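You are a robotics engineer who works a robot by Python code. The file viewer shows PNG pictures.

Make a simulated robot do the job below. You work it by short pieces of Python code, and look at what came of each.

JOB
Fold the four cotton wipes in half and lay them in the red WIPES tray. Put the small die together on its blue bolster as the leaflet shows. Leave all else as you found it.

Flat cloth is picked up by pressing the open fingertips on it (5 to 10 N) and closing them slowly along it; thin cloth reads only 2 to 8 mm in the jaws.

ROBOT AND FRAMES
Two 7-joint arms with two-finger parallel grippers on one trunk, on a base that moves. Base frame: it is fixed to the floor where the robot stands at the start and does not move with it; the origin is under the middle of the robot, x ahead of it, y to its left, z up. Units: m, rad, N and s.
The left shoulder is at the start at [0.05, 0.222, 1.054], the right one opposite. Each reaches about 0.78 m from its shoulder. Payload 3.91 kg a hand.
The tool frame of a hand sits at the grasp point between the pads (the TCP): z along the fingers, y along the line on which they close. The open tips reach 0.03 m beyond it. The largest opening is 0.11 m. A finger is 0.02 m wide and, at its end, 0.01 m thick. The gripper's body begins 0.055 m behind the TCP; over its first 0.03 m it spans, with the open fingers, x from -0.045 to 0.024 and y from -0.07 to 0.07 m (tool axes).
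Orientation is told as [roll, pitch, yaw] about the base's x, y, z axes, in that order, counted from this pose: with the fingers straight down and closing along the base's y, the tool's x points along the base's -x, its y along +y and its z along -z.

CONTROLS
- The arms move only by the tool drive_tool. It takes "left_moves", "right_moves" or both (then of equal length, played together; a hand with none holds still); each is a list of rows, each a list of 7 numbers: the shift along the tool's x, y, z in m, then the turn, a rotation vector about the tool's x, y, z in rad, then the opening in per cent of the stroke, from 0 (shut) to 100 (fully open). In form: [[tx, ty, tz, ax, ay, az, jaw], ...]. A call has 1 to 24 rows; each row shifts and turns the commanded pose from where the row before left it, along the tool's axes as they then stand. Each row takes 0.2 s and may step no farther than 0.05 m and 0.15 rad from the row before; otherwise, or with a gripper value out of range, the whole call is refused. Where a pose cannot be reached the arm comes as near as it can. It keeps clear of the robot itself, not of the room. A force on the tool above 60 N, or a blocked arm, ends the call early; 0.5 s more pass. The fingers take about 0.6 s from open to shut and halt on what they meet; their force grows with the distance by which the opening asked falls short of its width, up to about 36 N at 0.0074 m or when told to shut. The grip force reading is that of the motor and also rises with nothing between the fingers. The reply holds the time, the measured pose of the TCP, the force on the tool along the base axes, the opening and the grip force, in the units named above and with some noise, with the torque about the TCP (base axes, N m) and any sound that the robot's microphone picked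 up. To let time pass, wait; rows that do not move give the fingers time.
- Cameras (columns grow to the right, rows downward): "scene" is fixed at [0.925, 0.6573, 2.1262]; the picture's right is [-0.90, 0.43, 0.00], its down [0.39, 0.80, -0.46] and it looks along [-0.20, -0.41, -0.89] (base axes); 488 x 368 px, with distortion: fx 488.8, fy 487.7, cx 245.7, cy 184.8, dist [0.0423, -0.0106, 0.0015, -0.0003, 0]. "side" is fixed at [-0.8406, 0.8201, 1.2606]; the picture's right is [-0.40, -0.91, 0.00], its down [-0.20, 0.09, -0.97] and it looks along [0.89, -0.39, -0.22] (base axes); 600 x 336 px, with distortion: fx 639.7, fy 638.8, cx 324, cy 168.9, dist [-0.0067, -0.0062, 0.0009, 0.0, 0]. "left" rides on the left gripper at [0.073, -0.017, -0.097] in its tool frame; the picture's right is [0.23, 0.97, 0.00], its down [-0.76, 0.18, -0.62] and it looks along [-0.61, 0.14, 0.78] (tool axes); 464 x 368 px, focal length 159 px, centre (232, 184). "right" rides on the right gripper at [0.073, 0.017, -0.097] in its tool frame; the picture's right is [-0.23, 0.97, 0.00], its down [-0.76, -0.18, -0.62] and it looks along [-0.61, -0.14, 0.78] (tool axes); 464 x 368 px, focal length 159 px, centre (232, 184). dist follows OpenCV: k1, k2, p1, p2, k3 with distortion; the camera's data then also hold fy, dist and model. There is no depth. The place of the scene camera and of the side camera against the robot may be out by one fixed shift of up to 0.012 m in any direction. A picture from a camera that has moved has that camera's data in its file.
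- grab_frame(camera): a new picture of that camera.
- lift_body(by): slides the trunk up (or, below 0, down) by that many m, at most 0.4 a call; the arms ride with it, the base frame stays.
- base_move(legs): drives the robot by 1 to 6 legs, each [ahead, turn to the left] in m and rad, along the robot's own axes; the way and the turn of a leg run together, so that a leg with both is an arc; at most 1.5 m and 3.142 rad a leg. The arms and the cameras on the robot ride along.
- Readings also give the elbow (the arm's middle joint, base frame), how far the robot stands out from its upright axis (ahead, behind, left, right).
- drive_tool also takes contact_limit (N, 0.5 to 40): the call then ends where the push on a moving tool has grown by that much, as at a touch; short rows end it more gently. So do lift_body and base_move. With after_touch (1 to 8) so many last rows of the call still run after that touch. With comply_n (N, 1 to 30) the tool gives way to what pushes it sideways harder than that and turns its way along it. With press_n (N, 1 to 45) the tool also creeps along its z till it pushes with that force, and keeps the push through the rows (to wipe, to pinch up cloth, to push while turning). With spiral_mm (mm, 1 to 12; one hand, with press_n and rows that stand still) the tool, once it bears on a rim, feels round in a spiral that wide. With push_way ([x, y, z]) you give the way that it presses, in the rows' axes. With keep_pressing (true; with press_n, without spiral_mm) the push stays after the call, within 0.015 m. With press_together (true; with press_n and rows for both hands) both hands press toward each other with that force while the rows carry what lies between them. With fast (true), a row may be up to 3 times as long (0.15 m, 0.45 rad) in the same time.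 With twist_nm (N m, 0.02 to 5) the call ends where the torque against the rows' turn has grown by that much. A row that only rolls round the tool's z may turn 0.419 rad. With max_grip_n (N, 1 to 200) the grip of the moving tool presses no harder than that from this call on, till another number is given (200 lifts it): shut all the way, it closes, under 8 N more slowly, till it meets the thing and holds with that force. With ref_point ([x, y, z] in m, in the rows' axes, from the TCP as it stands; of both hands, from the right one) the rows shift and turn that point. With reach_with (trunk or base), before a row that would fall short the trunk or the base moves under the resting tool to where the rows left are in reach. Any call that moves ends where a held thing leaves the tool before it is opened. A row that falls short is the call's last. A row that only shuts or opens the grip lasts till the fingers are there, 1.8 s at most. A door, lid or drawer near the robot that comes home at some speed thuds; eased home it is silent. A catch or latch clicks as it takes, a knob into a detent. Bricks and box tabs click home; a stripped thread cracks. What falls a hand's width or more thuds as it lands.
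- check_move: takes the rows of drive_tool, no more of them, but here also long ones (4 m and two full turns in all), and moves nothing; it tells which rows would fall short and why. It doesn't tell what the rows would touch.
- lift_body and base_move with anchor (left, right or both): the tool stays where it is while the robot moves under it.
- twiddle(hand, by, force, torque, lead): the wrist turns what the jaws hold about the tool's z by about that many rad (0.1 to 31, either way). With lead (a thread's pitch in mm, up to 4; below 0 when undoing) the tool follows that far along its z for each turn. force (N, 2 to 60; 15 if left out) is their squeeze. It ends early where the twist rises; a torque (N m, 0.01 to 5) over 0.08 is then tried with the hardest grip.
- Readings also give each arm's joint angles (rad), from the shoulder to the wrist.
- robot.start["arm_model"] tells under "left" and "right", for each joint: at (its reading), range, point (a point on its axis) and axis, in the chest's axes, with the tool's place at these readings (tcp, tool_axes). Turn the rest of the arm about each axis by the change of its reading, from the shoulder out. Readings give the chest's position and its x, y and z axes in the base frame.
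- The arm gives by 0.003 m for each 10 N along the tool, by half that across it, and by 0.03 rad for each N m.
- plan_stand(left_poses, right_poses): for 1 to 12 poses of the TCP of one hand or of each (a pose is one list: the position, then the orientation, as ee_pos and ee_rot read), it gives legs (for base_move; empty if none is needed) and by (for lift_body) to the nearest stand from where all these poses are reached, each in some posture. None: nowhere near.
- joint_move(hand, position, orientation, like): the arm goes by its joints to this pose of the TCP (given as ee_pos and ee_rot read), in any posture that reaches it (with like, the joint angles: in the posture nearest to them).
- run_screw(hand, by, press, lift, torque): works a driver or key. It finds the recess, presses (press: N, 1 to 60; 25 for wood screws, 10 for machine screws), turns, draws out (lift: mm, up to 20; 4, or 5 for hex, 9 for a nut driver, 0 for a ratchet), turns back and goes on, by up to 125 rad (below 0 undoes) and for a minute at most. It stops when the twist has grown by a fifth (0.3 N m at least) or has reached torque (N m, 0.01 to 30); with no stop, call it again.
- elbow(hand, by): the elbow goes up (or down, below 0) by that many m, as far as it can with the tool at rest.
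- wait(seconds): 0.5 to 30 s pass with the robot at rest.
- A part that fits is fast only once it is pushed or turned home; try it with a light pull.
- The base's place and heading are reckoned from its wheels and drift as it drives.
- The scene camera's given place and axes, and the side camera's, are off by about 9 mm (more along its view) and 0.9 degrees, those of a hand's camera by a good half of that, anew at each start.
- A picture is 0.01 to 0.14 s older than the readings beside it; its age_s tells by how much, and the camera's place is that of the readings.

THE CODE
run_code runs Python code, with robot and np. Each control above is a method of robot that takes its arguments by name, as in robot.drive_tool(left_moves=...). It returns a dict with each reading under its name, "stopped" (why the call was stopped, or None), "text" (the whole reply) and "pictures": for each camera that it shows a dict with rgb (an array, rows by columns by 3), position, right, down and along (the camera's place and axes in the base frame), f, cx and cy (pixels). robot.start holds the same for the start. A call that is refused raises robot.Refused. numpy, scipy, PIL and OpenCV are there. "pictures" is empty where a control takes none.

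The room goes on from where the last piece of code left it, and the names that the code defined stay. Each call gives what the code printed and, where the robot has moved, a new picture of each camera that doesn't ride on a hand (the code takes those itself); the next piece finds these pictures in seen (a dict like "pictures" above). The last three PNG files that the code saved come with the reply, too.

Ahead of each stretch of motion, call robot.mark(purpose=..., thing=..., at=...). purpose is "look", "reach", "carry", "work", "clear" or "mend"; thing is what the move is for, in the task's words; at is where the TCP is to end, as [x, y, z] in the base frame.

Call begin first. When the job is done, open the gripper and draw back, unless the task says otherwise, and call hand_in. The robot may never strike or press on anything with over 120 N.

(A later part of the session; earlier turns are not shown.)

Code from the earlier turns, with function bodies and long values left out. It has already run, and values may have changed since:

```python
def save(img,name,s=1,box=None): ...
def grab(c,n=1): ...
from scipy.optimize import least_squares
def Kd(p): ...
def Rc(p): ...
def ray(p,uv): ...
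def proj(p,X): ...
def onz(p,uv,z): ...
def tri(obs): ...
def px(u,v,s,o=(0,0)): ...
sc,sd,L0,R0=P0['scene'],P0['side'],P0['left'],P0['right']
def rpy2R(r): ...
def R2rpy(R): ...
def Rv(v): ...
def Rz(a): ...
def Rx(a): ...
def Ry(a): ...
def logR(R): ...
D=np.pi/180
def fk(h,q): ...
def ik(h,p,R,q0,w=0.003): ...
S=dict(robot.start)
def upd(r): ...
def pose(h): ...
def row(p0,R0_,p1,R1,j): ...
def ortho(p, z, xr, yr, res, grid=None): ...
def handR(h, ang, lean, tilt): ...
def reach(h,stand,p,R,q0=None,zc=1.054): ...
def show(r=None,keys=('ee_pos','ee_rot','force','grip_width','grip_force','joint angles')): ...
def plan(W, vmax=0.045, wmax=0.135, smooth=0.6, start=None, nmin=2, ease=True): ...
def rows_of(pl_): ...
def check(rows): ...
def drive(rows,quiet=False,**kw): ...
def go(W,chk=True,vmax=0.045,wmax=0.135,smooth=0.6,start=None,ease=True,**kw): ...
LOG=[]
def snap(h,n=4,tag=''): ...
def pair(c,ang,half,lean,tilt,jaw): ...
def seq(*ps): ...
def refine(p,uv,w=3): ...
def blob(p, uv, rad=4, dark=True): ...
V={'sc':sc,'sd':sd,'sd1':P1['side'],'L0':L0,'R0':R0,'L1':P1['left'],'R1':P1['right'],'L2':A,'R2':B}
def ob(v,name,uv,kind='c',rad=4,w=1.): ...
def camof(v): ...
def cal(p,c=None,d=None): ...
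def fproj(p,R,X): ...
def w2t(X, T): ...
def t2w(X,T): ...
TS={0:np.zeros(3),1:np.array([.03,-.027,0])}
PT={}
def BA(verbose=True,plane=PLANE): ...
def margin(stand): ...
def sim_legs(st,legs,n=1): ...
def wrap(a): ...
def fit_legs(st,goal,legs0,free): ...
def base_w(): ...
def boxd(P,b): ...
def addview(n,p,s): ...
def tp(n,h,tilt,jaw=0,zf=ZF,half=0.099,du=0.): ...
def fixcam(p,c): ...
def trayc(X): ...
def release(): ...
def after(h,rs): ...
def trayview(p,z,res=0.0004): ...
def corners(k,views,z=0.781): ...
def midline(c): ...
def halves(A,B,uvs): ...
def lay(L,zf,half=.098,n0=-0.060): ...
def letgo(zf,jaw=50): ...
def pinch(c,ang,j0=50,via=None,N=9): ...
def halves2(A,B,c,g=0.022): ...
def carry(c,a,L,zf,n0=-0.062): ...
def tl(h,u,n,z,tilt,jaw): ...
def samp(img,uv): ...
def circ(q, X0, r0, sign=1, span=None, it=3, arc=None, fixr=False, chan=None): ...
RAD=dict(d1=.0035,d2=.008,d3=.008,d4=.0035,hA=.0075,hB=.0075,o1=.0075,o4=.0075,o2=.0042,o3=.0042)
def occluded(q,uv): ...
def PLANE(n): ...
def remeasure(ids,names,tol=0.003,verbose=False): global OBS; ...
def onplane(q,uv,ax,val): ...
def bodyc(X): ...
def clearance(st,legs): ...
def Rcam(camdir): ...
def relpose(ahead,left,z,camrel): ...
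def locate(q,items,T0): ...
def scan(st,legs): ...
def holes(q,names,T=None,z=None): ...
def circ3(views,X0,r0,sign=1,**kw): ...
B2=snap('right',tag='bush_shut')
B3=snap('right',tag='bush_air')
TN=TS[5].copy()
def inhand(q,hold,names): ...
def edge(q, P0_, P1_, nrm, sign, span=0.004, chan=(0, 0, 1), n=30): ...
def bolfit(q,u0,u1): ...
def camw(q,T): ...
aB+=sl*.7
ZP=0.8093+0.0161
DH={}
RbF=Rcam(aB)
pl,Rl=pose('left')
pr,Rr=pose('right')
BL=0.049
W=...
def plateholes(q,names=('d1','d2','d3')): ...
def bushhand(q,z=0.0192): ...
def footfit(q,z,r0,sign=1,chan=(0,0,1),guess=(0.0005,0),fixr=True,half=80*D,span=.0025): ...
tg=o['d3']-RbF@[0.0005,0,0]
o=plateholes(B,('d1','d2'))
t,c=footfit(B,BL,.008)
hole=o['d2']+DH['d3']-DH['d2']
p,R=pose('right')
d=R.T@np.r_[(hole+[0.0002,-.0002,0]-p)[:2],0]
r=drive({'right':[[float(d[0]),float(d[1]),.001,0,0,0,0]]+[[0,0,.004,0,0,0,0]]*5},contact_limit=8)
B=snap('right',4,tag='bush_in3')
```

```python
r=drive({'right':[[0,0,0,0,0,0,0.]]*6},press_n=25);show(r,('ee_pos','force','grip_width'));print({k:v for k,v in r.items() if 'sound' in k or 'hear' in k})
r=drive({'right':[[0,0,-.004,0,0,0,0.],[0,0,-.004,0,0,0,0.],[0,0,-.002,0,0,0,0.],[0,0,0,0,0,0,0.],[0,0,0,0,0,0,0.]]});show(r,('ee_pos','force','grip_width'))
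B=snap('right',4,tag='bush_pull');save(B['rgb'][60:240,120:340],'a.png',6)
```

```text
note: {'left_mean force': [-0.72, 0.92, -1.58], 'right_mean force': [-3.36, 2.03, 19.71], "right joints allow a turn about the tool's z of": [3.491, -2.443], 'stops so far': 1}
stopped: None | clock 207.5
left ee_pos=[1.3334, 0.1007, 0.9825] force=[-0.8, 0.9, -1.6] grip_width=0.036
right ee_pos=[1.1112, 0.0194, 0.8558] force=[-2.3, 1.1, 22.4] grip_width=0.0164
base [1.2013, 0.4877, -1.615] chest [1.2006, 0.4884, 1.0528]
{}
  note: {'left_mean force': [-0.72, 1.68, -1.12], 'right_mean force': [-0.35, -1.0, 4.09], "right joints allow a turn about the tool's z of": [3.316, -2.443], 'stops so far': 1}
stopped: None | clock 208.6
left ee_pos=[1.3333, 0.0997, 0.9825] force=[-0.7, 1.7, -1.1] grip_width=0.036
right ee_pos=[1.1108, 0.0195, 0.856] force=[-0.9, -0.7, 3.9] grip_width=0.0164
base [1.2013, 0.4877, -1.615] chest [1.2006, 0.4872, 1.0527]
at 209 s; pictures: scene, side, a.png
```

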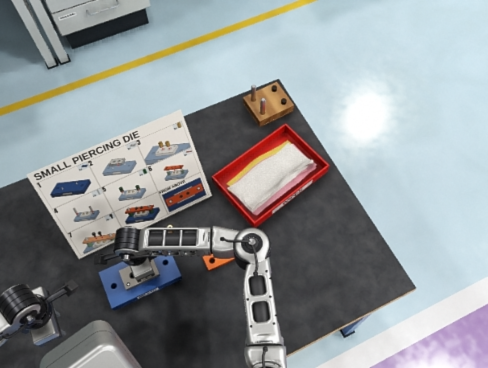

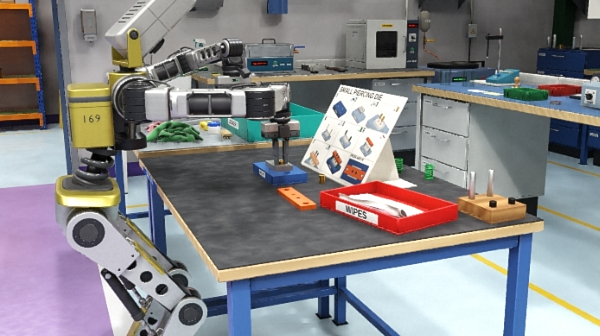

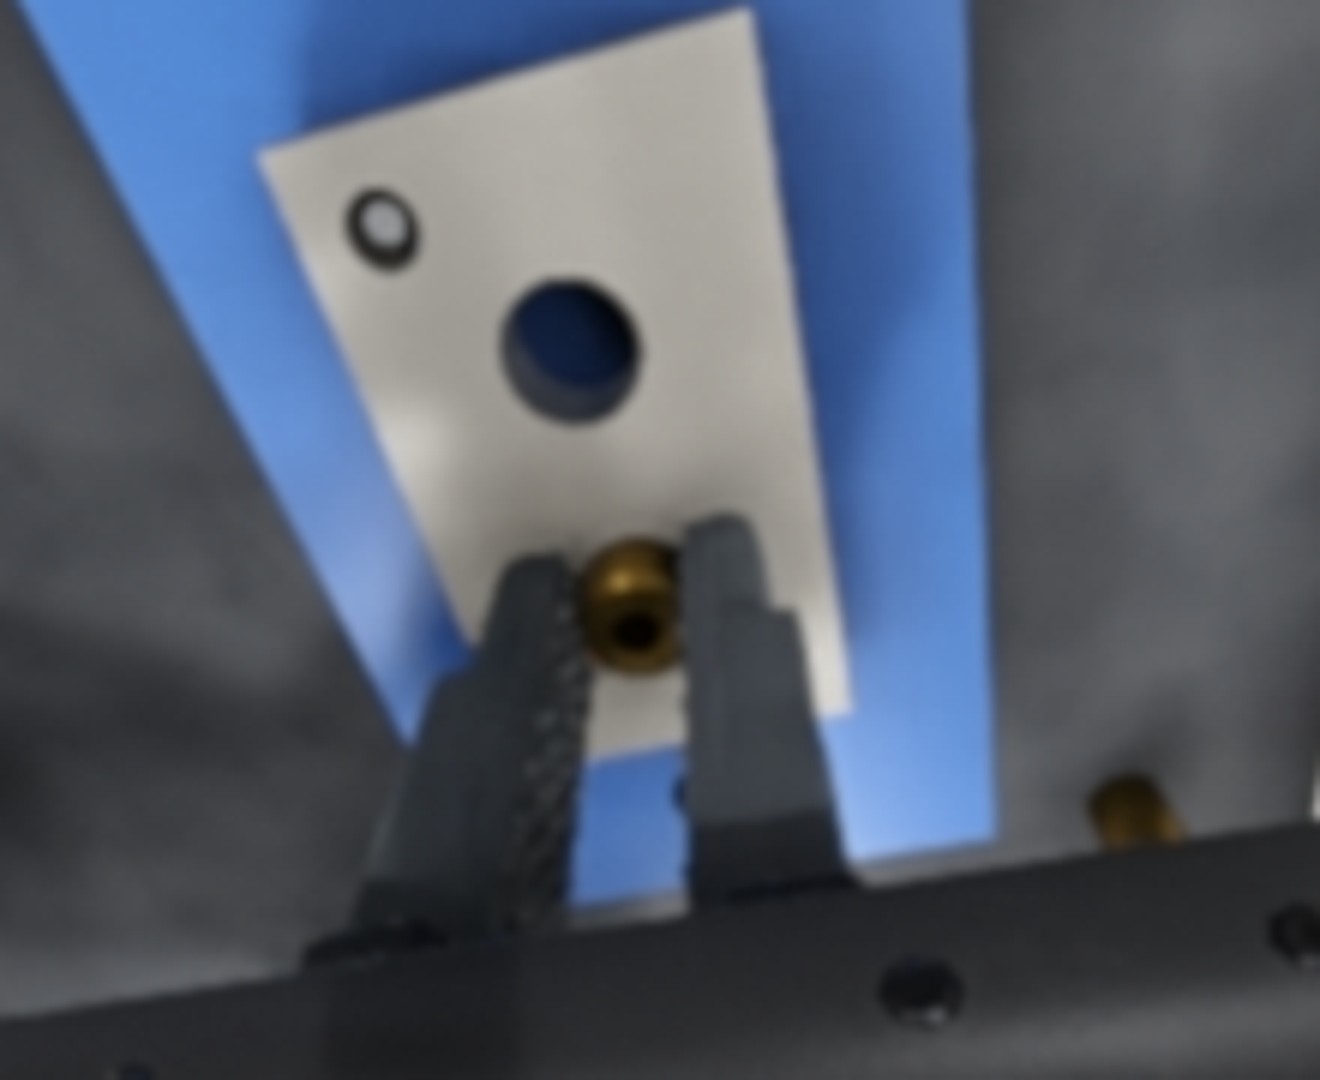

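```python
r=drive({'right':[[0,0,-.0035,0,0,0,0.],[0,0,0,0,0,0,0.],[0,0,0,0,0,0,0.]]});show(r,('ee_pos','force','grip_width'))
B4=snap('right',4,tag='bush_pull');save(np.hstack([B['rgb'][110:200,180:270],B4['rgb'][110:200,180:270]]),'a.png',8)
o=plateholes(B4,('d1','d2'));bushhand(B,.017);bushhand(B4,.017)
```

```text
note: {'left_mean force': [-0.71, 1.68, -1.15], 'right_mean force': [-0.34, -0.17, 0.88], "right joints allow a turn about the tool's z of": [3.491, -2.443], 'stops so far': 1}
stopped: None | clock 209.4
left ee_pos=[1.3332, 0.0996, 0.9824] force=[-0.7, 1.7, -1.2] grip_width=0.036
right ee_pos=[1.1109, 0.0195, 0.8586] force=[-0.5, -0.2, 0.7] grip_width=0.0164
base [1.2013, 0.4877, -1.615] chest [1.2005, 0.4871, 1.0528]
d1 [1.1659 0.036  0.8254] [-0.5  -1.09  0.  ] 4.37 0.06
d2 [1.1464 0.0188 0.8254] [-0.76 -0.98  0.  ] 9.15 0.06
bush in hand: bore [ 0.99  0.4  17.  ] 3.17 rim [ 0.17  1.11 17.  ] 10.44
bush in hand: bore [ 0.84  0.14 17.  ] 3.12 rim [-0.49 -0.43 17.  ] 11.56
at 209 s; pictures: scene, side, a.png
```

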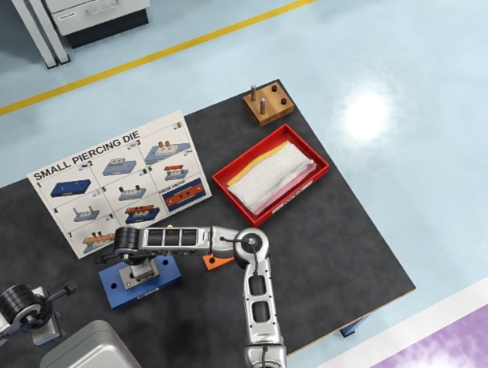

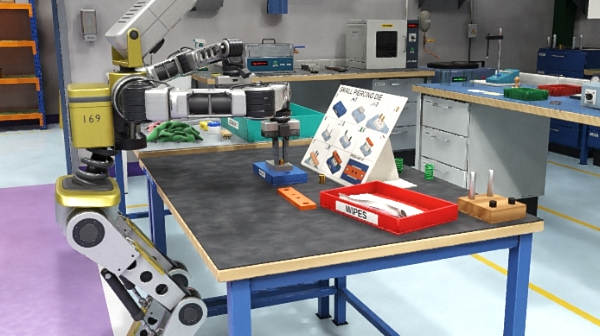

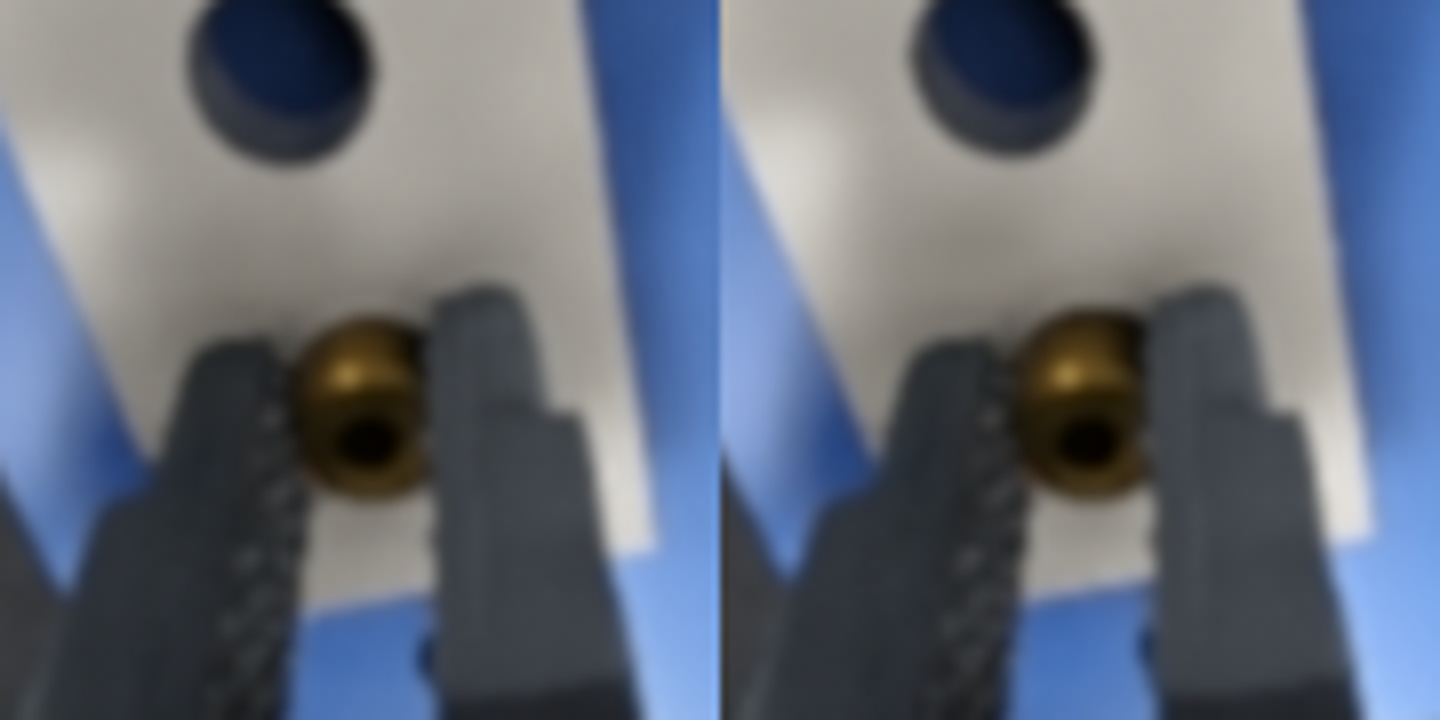

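```python
r=drive({'right':[[0,0,.002,0,0,0,0.],[0,0,.0015,0,0,0,0.]]},quiet=True);show(r,('ee_pos','force'))
vs=[q for q in LOG if q['tag'] in('bush_in1','bush_in2')]
X=w2t(PT['bush1'],TN);X[2]=.8093
for q in vs+[V['F1b']]: print(circ(cal(q),X,.008,-1,chan=(.5,.5,0)))
X1=circ(cal(V['F1b']),X,.008,-1,chan=(.5,.5,0))[0];X2=circ(cal(vs[1]),X,.008,-1,chan=(.5,.5,0))[0];Xb=(X1+X2)/2
robot.mark(purpose='clear',thing='brass bush',at=[1.11,0.02,0.90])
p,R=pose('right')
r=drive({'right':[[0,0,0,0,0,0,26.]]},quiet=True)
robot.mark(purpose='reach',thing='second brass bush',at=[float(Xb[0]),float(Xb[1]),0.828])
r=go({'right':[(p+[0,0,.035],RbF,26),(np.r_[Xb[:2]+[.03,.025],.895],RbF,26),(np.r_[Xb[:2],.862],RbF,26)]},vmax=.035,quiet=True);show(r,('ee_pos','ee_rot','force'))
B=snap('right',6,tag='bush1_hov');save(B['rgb'][:260],'a.png',3)
print(circ(cal(B),Xb,.008,-1,chan=(.5,.5,0)),circ(cal(B),Xb,.0033))
```

```text
stopped: None | clock 210.1
left ee_pos=[1.3332, 0.0997, 0.9824] force=[-0.7, 1.7, -1.2]
right ee_pos=[1.1109, 0.0196, 0.856] force=[-0.9, -0.1, 3.2]
base [1.2013, 0.4877, -1.615] chest [1.2005, 0.4873, 1.0528]
(array([ 1.0056, -0.0695,  0.8093]), np.float64(0.008807722707129227), 0.00032499318450375774)
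(array([ 1.0057, -0.0694,  0.8093]), np.float64(0.00840449757403292), 0.00022605889185716658)
(array([ 1.0027, -0.069 ,  0.8093]), np.float64(0.008609623361148466), 0.00015687669579830116)
stopped: None | clock 212.6
left ee_pos=[1.3333, 0.0996, 0.9822] ee_rot=[-0.002, -0.002, -0.024] force=[-0.6, 1.6, -0.8]
right ee_pos=[1.0045, -0.0695, 0.8613] ee_rot=[-0.002, 0.002, 3.122] force=[-0.6, 0.1, 1.8]
base [1.2013, 0.4877, -1.615] chest [1.2005, 0.4872, 1.0528]
(array([ 1.004 , -0.0707,  0.8093]), np.float64(0.008317671171739129), 0.00011633843638796625) (array([ 1.0041, -0.0706,  0.8093]), np.float64(0.0027291076253360327), 0.0002125776585368052)
at 213 s; pictures: scene, side, a.png
```

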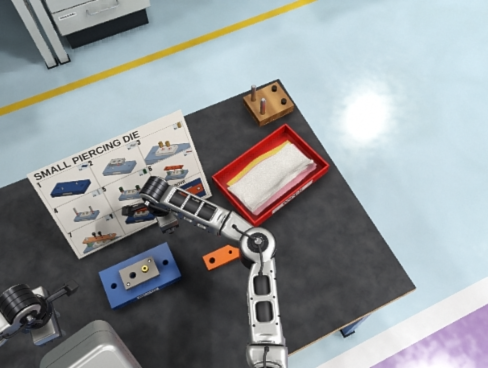

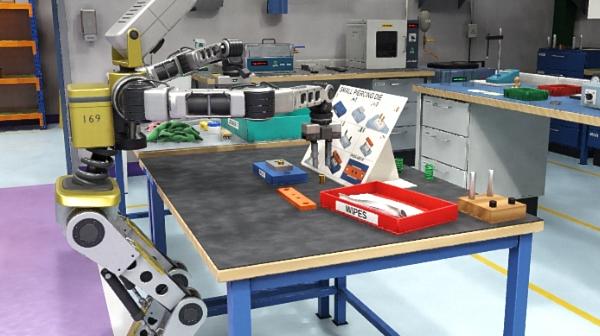

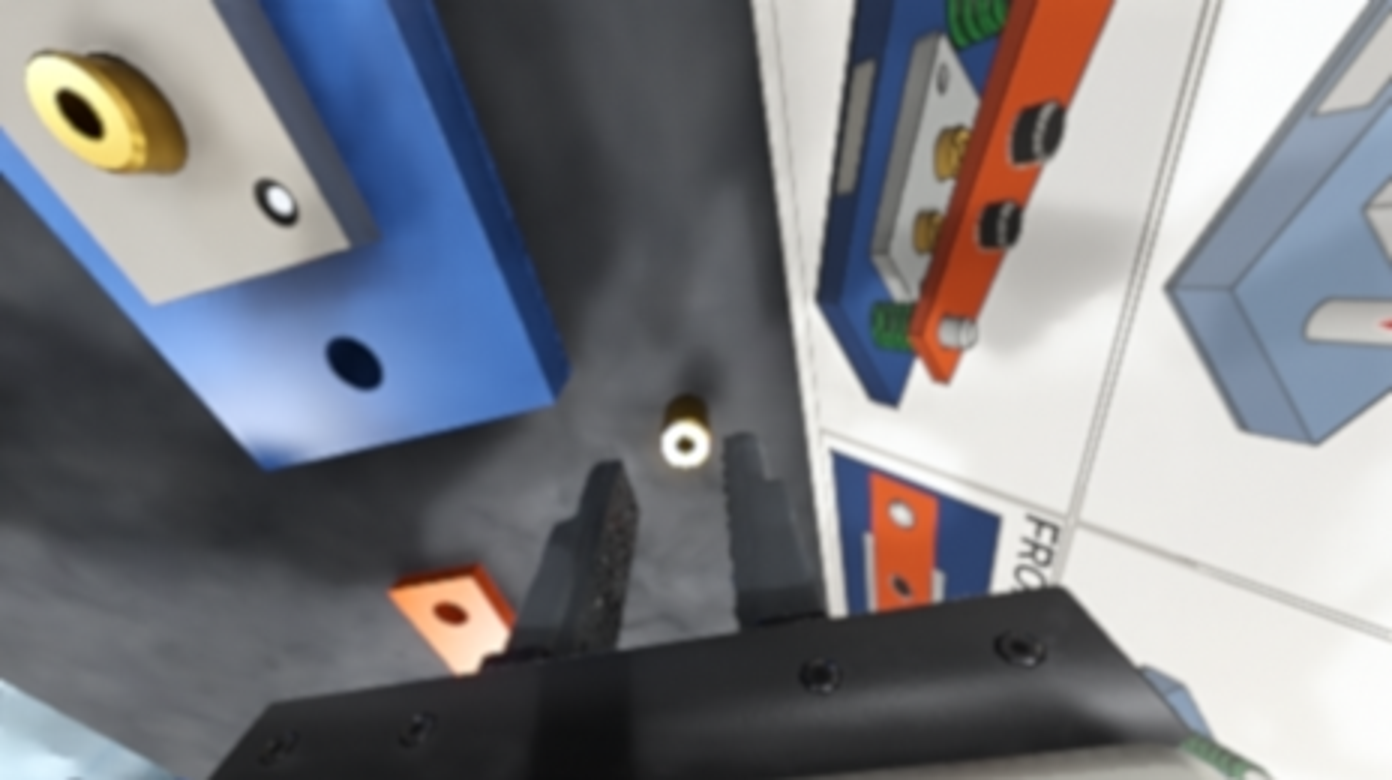

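```python
cb=circ(cal(B),Xb,.008,-1,chan=(.5,.5,0))[0]
r=go({'right':[(np.r_[cb[:2],.8284],RbF,26)]},vmax=.02,quiet=True)
B1=snap('right',tag='bush1_open');c1=circ(cal(B1),cb,.0083,-1);p,R=pose('right');d=R.T@(c1[0]-p);print(d*1000)
r=drive({'right':[[0,0,0,0,0,0,0.]]*2},quiet=True,max_grip_n=200);show(r,('ee_pos','force','grip_width','grip_force'))
assert 0.014<S['right_grip_width']<0.019
h2=np.array([1.1109,.0195,ZP])+DH['d2']-DH['d3']
robot.mark(purpose='carry',thing='second brass bush',at=[float(h2[0]),float(h2[1]),0.858])
p,R=pose('right')
r=go({'right':[(p+[0,.003,.06],RbF,0),(h2+[-.05,-.03,BL+.045],RbF,0),(h2+[0,0,BL+.032],RbF,0),(h2+[0,0,BL+.012],RbF,0)]},vmax=.035,quiet=True);show(r,('ee_pos','ee_rot','force'))
B=snap('right',8,tag='bush1_in1');save(B['rgb'][60:240,120:340],'a.png',6)
o=plateholes(B,('d1',));_=holes(B,['hB']);bushhand(B)
c,rr,res=circ(cal(B),h2,.009,arc=(aB-60*D,aB+60*D),fixr=True);print('hole',c,res,'tcp',pose('right')[0])
```

```text
[ 0.8681 -0.6709 19.3   ]
stopped: None | clock 214.2
left ee_pos=[1.3333, 0.0996, 0.9822] force=[-0.8, 1.1, -0.7] grip_width=0.036 grip_force=0.1
right ee_pos=[1.0036, -0.0711, 0.8288] force=[-0.5, 0.0, 2.7] grip_width=0.0164 grip_force=36.1
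base [1.2013, 0.4877, -1.615] chest [1.2005, 0.4871, 1.0528]
stopped: None | clock 216.5
left ee_pos=[1.3332, 0.0996, 0.9822] ee_rot=[-0.002, -0.002, -0.024] force=[-1.1, 1.0, -1.2]
right ee_pos=[1.1475, 0.0195, 0.8856] ee_rot=[0.003, 0.0, 3.121] force=[-1.5, -0.6, 0.5]
base [1.2013, 0.4877, -1.615] chest [1.2005, 0.4871, 1.0528]
d1 [1.166  0.0359 0.8254] [-0.4  -1.21  0.  ] 4.34 0.07
hB [1.2038 0.0173 0.8094] [-0.9 -1.8] 7.68 0.05
bush in hand: bore [ 0.43  0.44 19.2 ] 3.05 rim [ 0.6  -1.94 19.19] 9.71
hole [1.1464 0.0187 0.8254] 2.886147759138466e-05 tcp [1.1475 0.0195 0.8856]
at 216 s; pictures: scene, side, a.png
```

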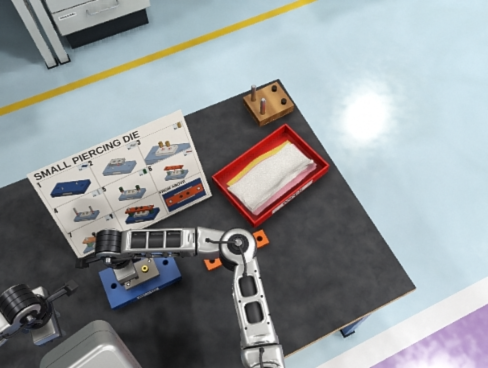

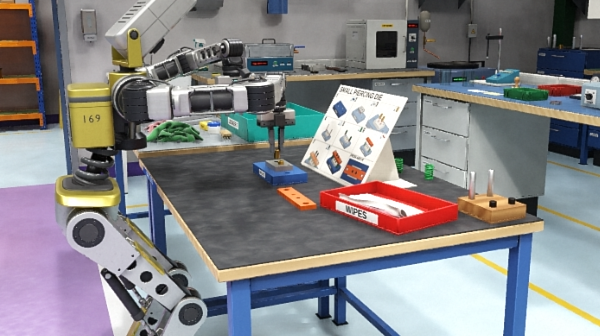

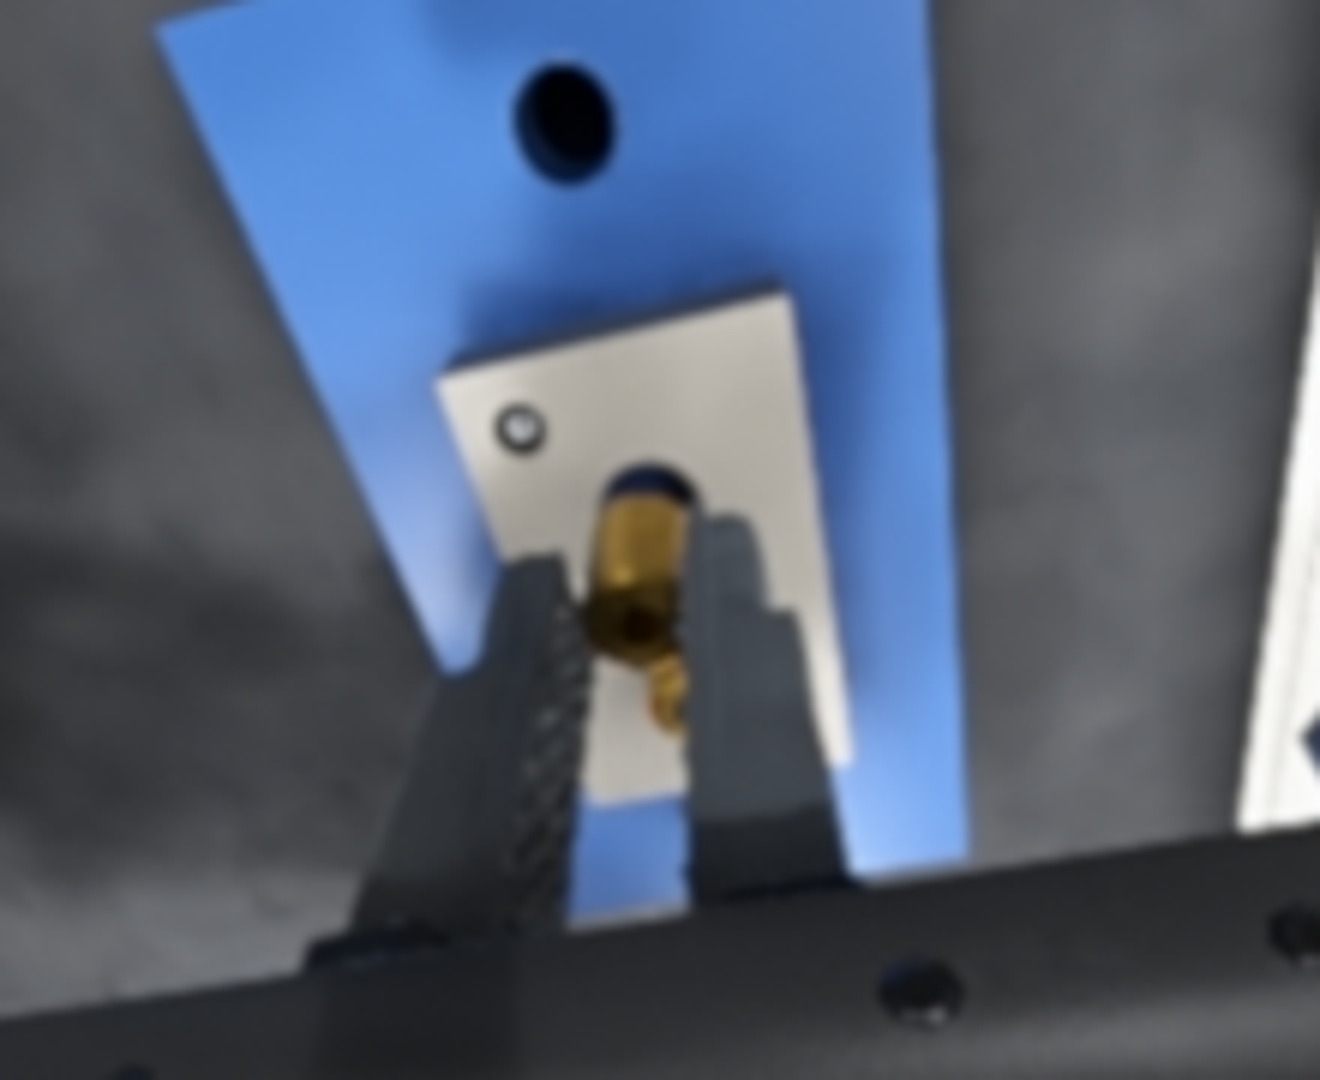

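```python
robot.mark(purpose='work',thing='second brass bush',at=[float(c[0]),float(c[1]),0.858])
p,R=pose('right');d=R.T@np.r_[(c+[0.0001,-.0002,0]-p)[:2],0];w=logR(R.T@RbF)
r=drive({'right':[[float(d[0]),float(d[1]),.005,*map(float,w),0],[0,0,.003,0,0,0,0]]+[[0,0,.0045,0,0,0,0]]*5},contact_limit=8,quiet=True);show(r,('ee_pos','ee_rot','force'))
if S['right_ee_pos'][2]<0.861:
    r=drive({'right':[[0,0,0,0,0,0,0.]]*4},press_n=12,quiet=True);show(r,('ee_pos','force'))
    robot.mark(purpose='clear',thing='second brass bush',at=[1.10,0.03,0.92])
    r=drive({'right':[[0,0,-.003,0,0,0,0.],[0,0,0,0,0,0,26.],[0,0,-.015,0,0,0,26.],[-.005,0,-.025,0,0,0,26.],[-.02,0,-.02,0,0,0,26.]]},quiet=True);show(r,('ee_pos','force'))
B=snap('right',8,tag='bush1_done');save(B['rgb'][:240,100:360],'a.png',5)
s_=grab('side',8);save(s_['rgb'],'b.png',14,(240,145,325,195))
```

```text
stopped: None | clock 218.3
left ee_pos=[1.3333, 0.0999, 0.9823] ee_rot=[-0.002, 0.0, -0.024] force=[-1.2, 0.2, -0.6]
right ee_pos=[1.1471, 0.0181, 0.8586] ee_rot=[0.004, -0.002, 3.114] force=[0.0, 1.9, 7.6]
base [1.2012, 0.4877, -1.615] chest [1.2006, 0.4875, 1.0529]
stopped: None | clock 219.3
left ee_pos=[1.3334, 0.1002, 0.9823] force=[-1.3, 0.2, -0.6]
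right ee_pos=[1.1471, 0.018, 0.8586] force=[-0.4, 1.9, 11.6]
base [1.2013, 0.4877, -1.615] chest [1.2006, 0.4878, 1.0528]
stopped: None | clock 221.0
left ee_pos=[1.3333, 0.0996, 0.9821] force=[-1.0, 0.7, -1.3]
right ee_pos=[1.1208, 0.0187, 0.9164] force=[-0.6, -0.6, 0.6]
base [1.2013, 0.4877, -1.615] chest [1.2006, 0.4871, 1.0528]
at 221 s; pictures: scene, side, a.png, b.png
```

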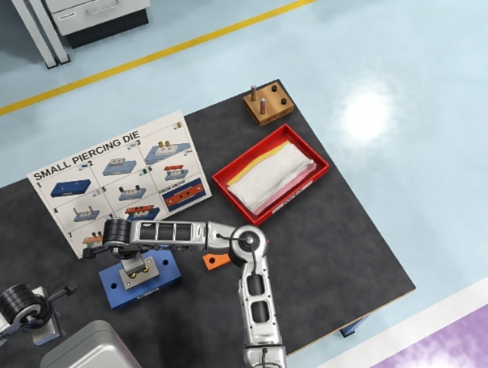

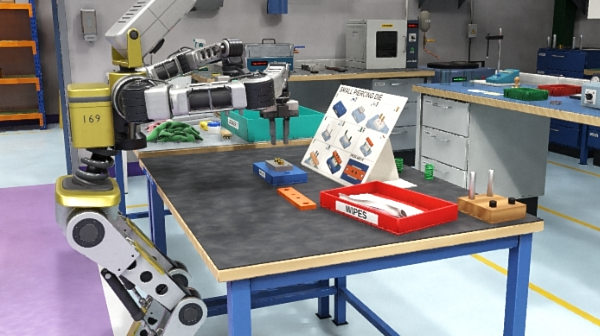

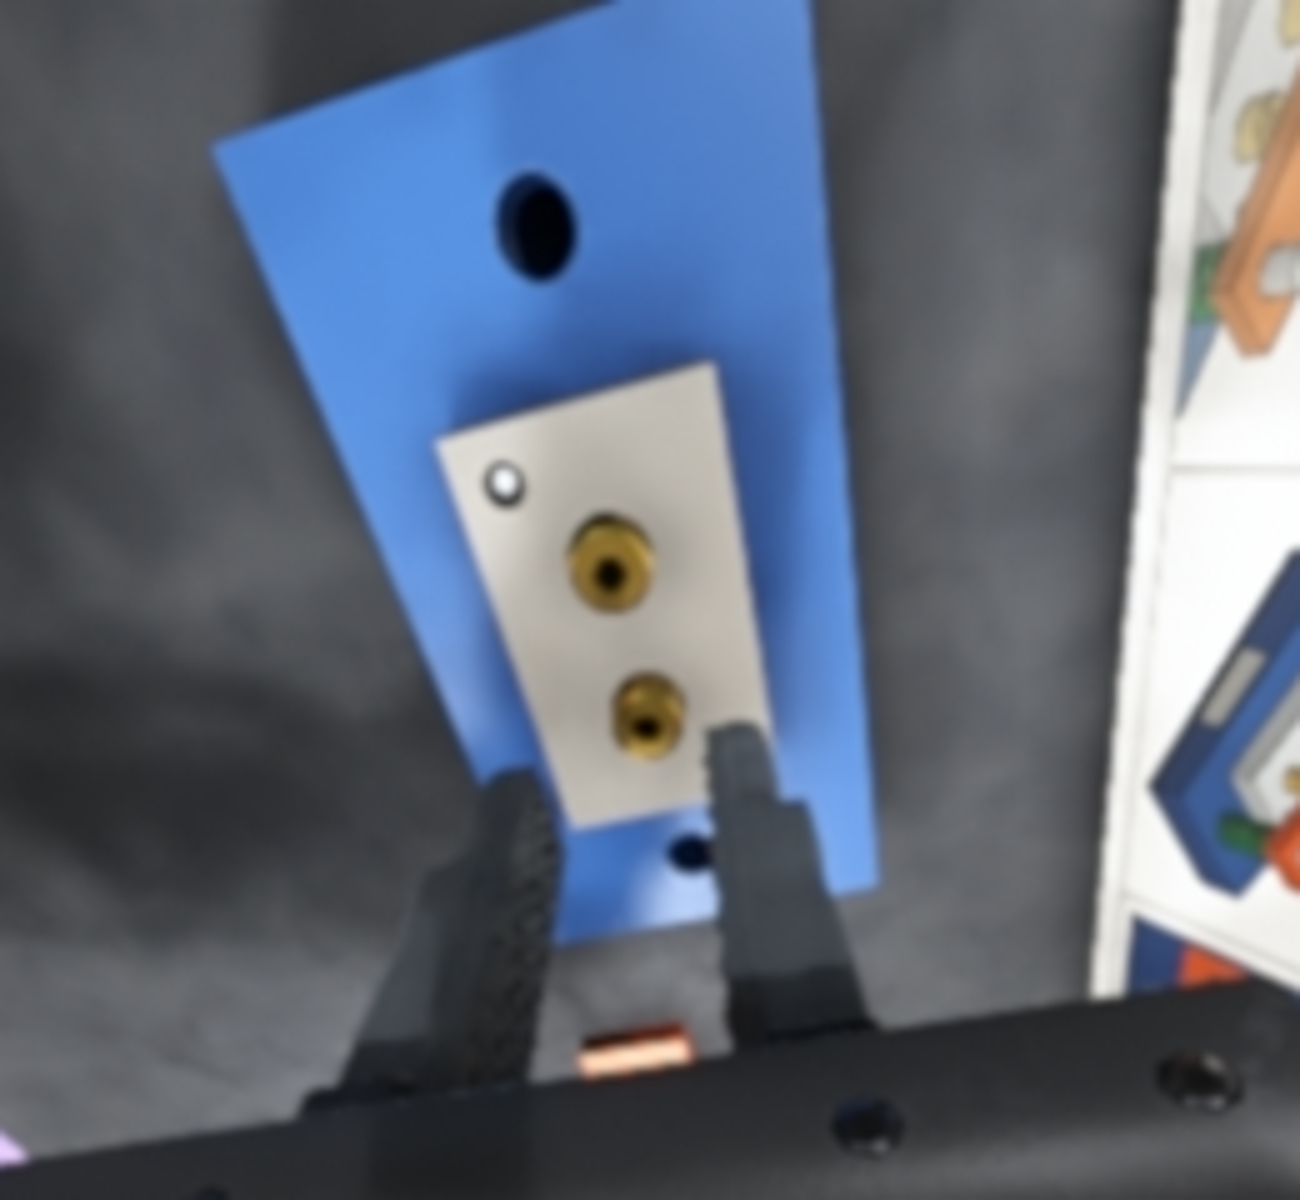

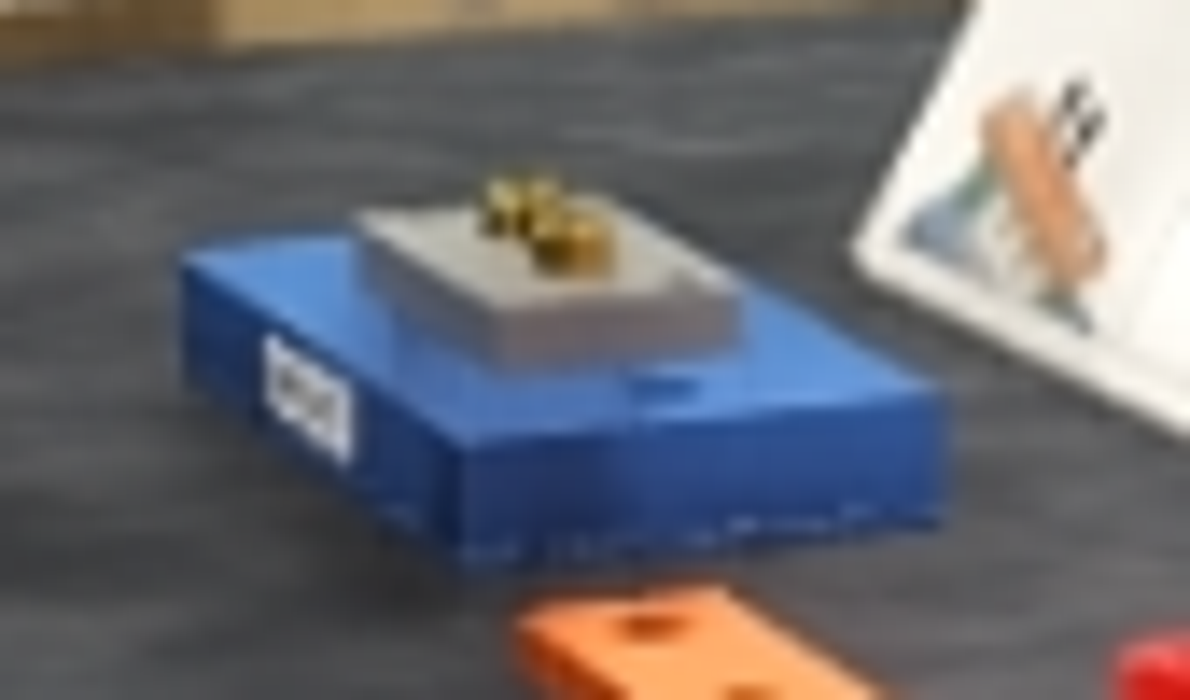

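```python
def travel(goal,stages):
    # stages: [(legs0 for the whole rest of the way, free, how many legs to drive now), ...]
    for legs0,free,k in stages:
        st=base_w();legs=fit_legs(st,np.array(goal),legs0,free)
        print('from',st.round(3),'legs',np.round(legs,3).tolist(),clearance(st,legs),'scan',scan(st,legs)[0].min())
        r=upd(robot.base_move(legs=legs[:k]))
        if r['stopped']: print('STOPPED',r['stopped']);break
    print('now',base_w());return r
robot.mark(purpose='reach',thing='guide pillars',at=[0.473,-0.18,0.88])
r=go({'right':[(*relpose(.42,-.20,.99,90*D),28)]},quiet=True)
r=travel([.02,.04,-27*D],[([[-.36,-85*D],[1.0,0],[.70,88*D],[.36,61*D]],[(1,0),(2,0),(3,0),(3,1)],2),
                          ([[.70,88*D],[.36,61*D]],[(0,0),(0,1),(1,0),(1,1)],2)])
show(r,('ee_pos',))
A=snap('left',tag='S2a');B=snap('right',tag='S2a')
save(A['rgb'][:260],'a.png',3);save(B['rgb'][:260],'b.png',3)
```

```text
from [ 1.082  0.641 -1.599] legs [[-0.36, -1.484], [1.029, 0.0], [0.729, 1.536], [0.36, 1.075]] {'hip': np.float64(0.091), 'knee': np.float64(0.102), 'low': np.float64(0.072)} scan 0.048
from [ 0.309  0.77  -3.044] legs [[0.728, 1.502], [0.291, 1.071]] {'hip': np.float64(0.049), 'knee': np.float64(0.059), 'low': np.float64(0.029)} scan 0.031
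now [ 0.0118  0.0364 -0.5589]
stopped: None | clock 238.2
left ee_pos=[0.523, -0.1829, 0.9821]
right ee_pos=[0.3655, -0.4972, 0.9901]
base [0.1213, -0.0996, -0.575] chest [0.1212, -0.1021, 1.0528]
at 238 s; pictures: scene, side, a.png, b.png
```

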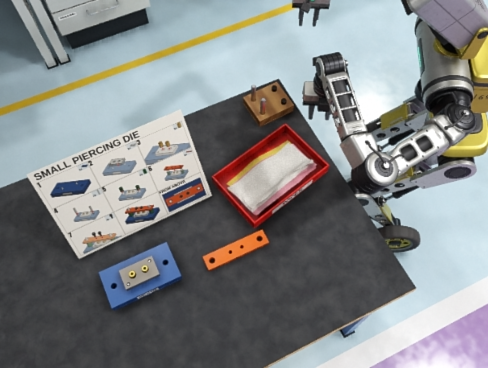

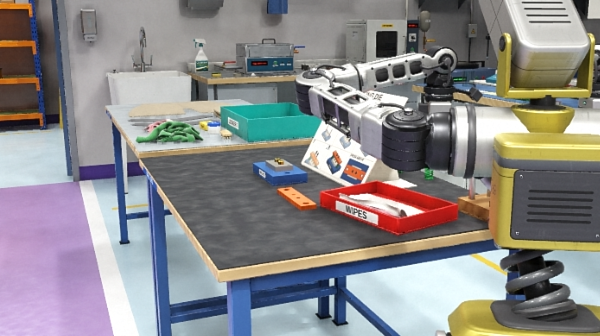

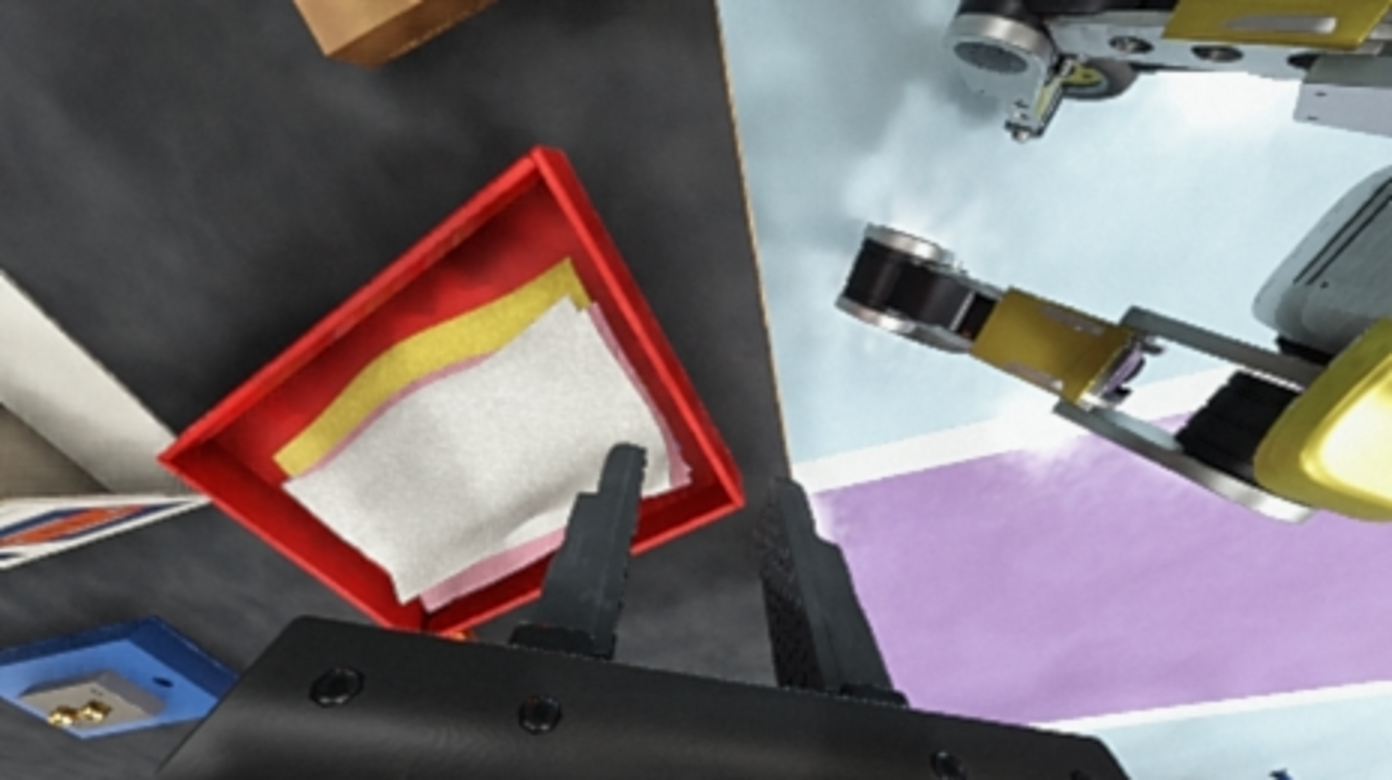

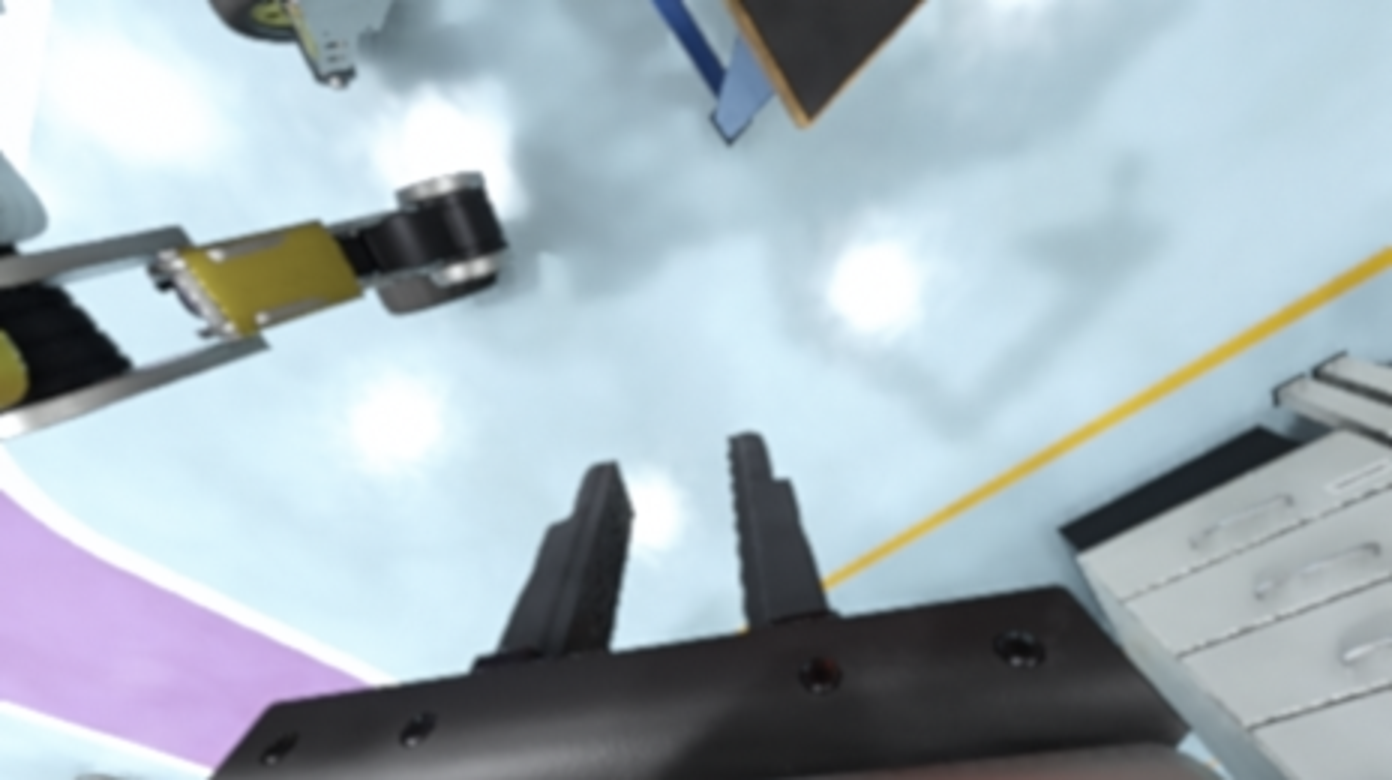

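```python
S1a=[q for q in LOG if q['tag']=='S1a'][0];S1b=V['S1b']
wa,wb,wL0,wR0=camw(S1a,TS[3]),camw(S1b,TS[4]),camw(L0,TS[0]),camw(R0,TS[0])
for n,os_ in dict(blk_fl=[(wa,px(524,211,2.5)),(wb,px(555,317,2.5)),(wL0,px(310,410,3))],blk_fr=[(wa,px(707,79,2.5)),(wb,px(717,320,2.5))],blk_nl=[(wa,px(621,384,2.5)),(wb,px(558,463,2.5)),(wL0,px(230,163,3))],
   pil1=[(wa,px(583,257,2.5)),(wb,px(594,403,2.5)),(wL0,px(160,407,3))],pil2=[(wa,px(710,172,2.5)),(wb,px(695,406,2.5)),(wL0,px(28,388,3))],
   pun1=[(wa,px(640,347,2.5)),(wb,px(587,450,2.5)),(wL0,px(178,213,3))],pun2=[(wa,px(727,301,2.5)),(wb,px(660,452,2.5)),(wL0,px(40,186,3))]).items():
    X,e=tri(os_);PT[n]=X;print(n,X,e)
def locate2(items,T0):
    def f(T): return np.concatenate([proj(cal(q),w2t(X,T))-uv for q,X,uv in items])
    s=least_squares(f,T0,x_scale=.01);print('T',s.x,'res',s.fun.round(1));return s.x
TS[6]=locate2([(B,PT['tab_nr'],px(808,121,3)),(A,PT['blk_fl'],px(327,57,3)),(A,PT['hA'],px(163,683,3)),(A,PT['leaf_br'],px(207,500,3))],TN)
TN=TS[6].copy();print(base_w())
p1,p2=w2t(PT['pil1'],TN),w2t(PT['pil2'],TN);print(p1,p2)
hd=S['robot x, y, heading'][2];RL_=Rcam(hd-75*D);RR_=Rcam(hd+100*D)
print(check(rows_of(plan({'right':[(p2+[0,0,.06],RR_,28),(p2+[0,0,-.0],RR_,28)]}))))
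robot.mark(purpose='reach',thing='first guide pillar',at=list(map(float,p1)))
r=go({'left':[(p1+[0,0,.062],RL_,30)]},quiet=True);show(r,('ee_pos','ee_rot','joint angles'))
A=snap('left',6,tag='pil_hov');save(A['rgb'][:260],'a.png',3)
```

```text
blk_fl [ 0.4952 -0.1265  0.8141] [array([-0.1, -0.2]), array([0. , 0.1]), array([ 0., -0.])]
blk_fr [ 0.5014 -0.2362  0.8132] [array([ 0.1, -0.1]), array([-0.1,  0. ])]
blk_nl [ 0.3661 -0.133   0.8122] [array([ 0.4, -0.1]), array([-0.2,  0.1]), array([0.4, 0.4])]
pil1 [ 0.4711 -0.153   0.8821] [array([ 0.2, -0.5]), array([-0.6, -0.1]), array([-0.5, -0.3])]
pil2 [ 0.4752 -0.2125  0.8833] [array([-0.3,  0.8]), array([ 0.1, -0.6]), array([-0.7, -0.1])]
pun1 [ 0.3922 -0.1569  0.8244] [array([0.2, 0.2]), array([ 0.1, -0. ]), array([0.4, 0.4])]
pun2 [ 0.3958 -0.217   0.8256] [array([0.3, 0.5]), array([ 0.2, -0. ]), array([1.1, 0.7])]
T [ 0.1528 -0.2259 -0.0606] res [-1.  -2.4 -1.9 -1.2 -1.9 -1.8  5.9 -2. ]
[-0.0255  0.0761 -0.5144]
[ 0.6031 -0.3584  0.8821] [ 0.6036 -0.418   0.8833]
every row is in reach
stopped: None | clock 239.9
left ee_pos=[0.6031, -0.3579, 0.9441] ee_rot=[0.003, -0.004, 1.257] joint angles=[1.721, 0.161, -1.546, 1.018, -1.468, 1.695, -0.447]
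right ee_pos=[0.3658, -0.4973, 0.9901] ee_rot=[-0.005, -0.002, -2.143] joint angles=[1.824, 0.826, -1.471, 1.813, -1.326, 1.808, -0.548]
base [0.1215, -0.0997, -0.575] chest [0.1214, -0.1021, 1.0528]
at 240 s; pictures: scene, side, a.png
```

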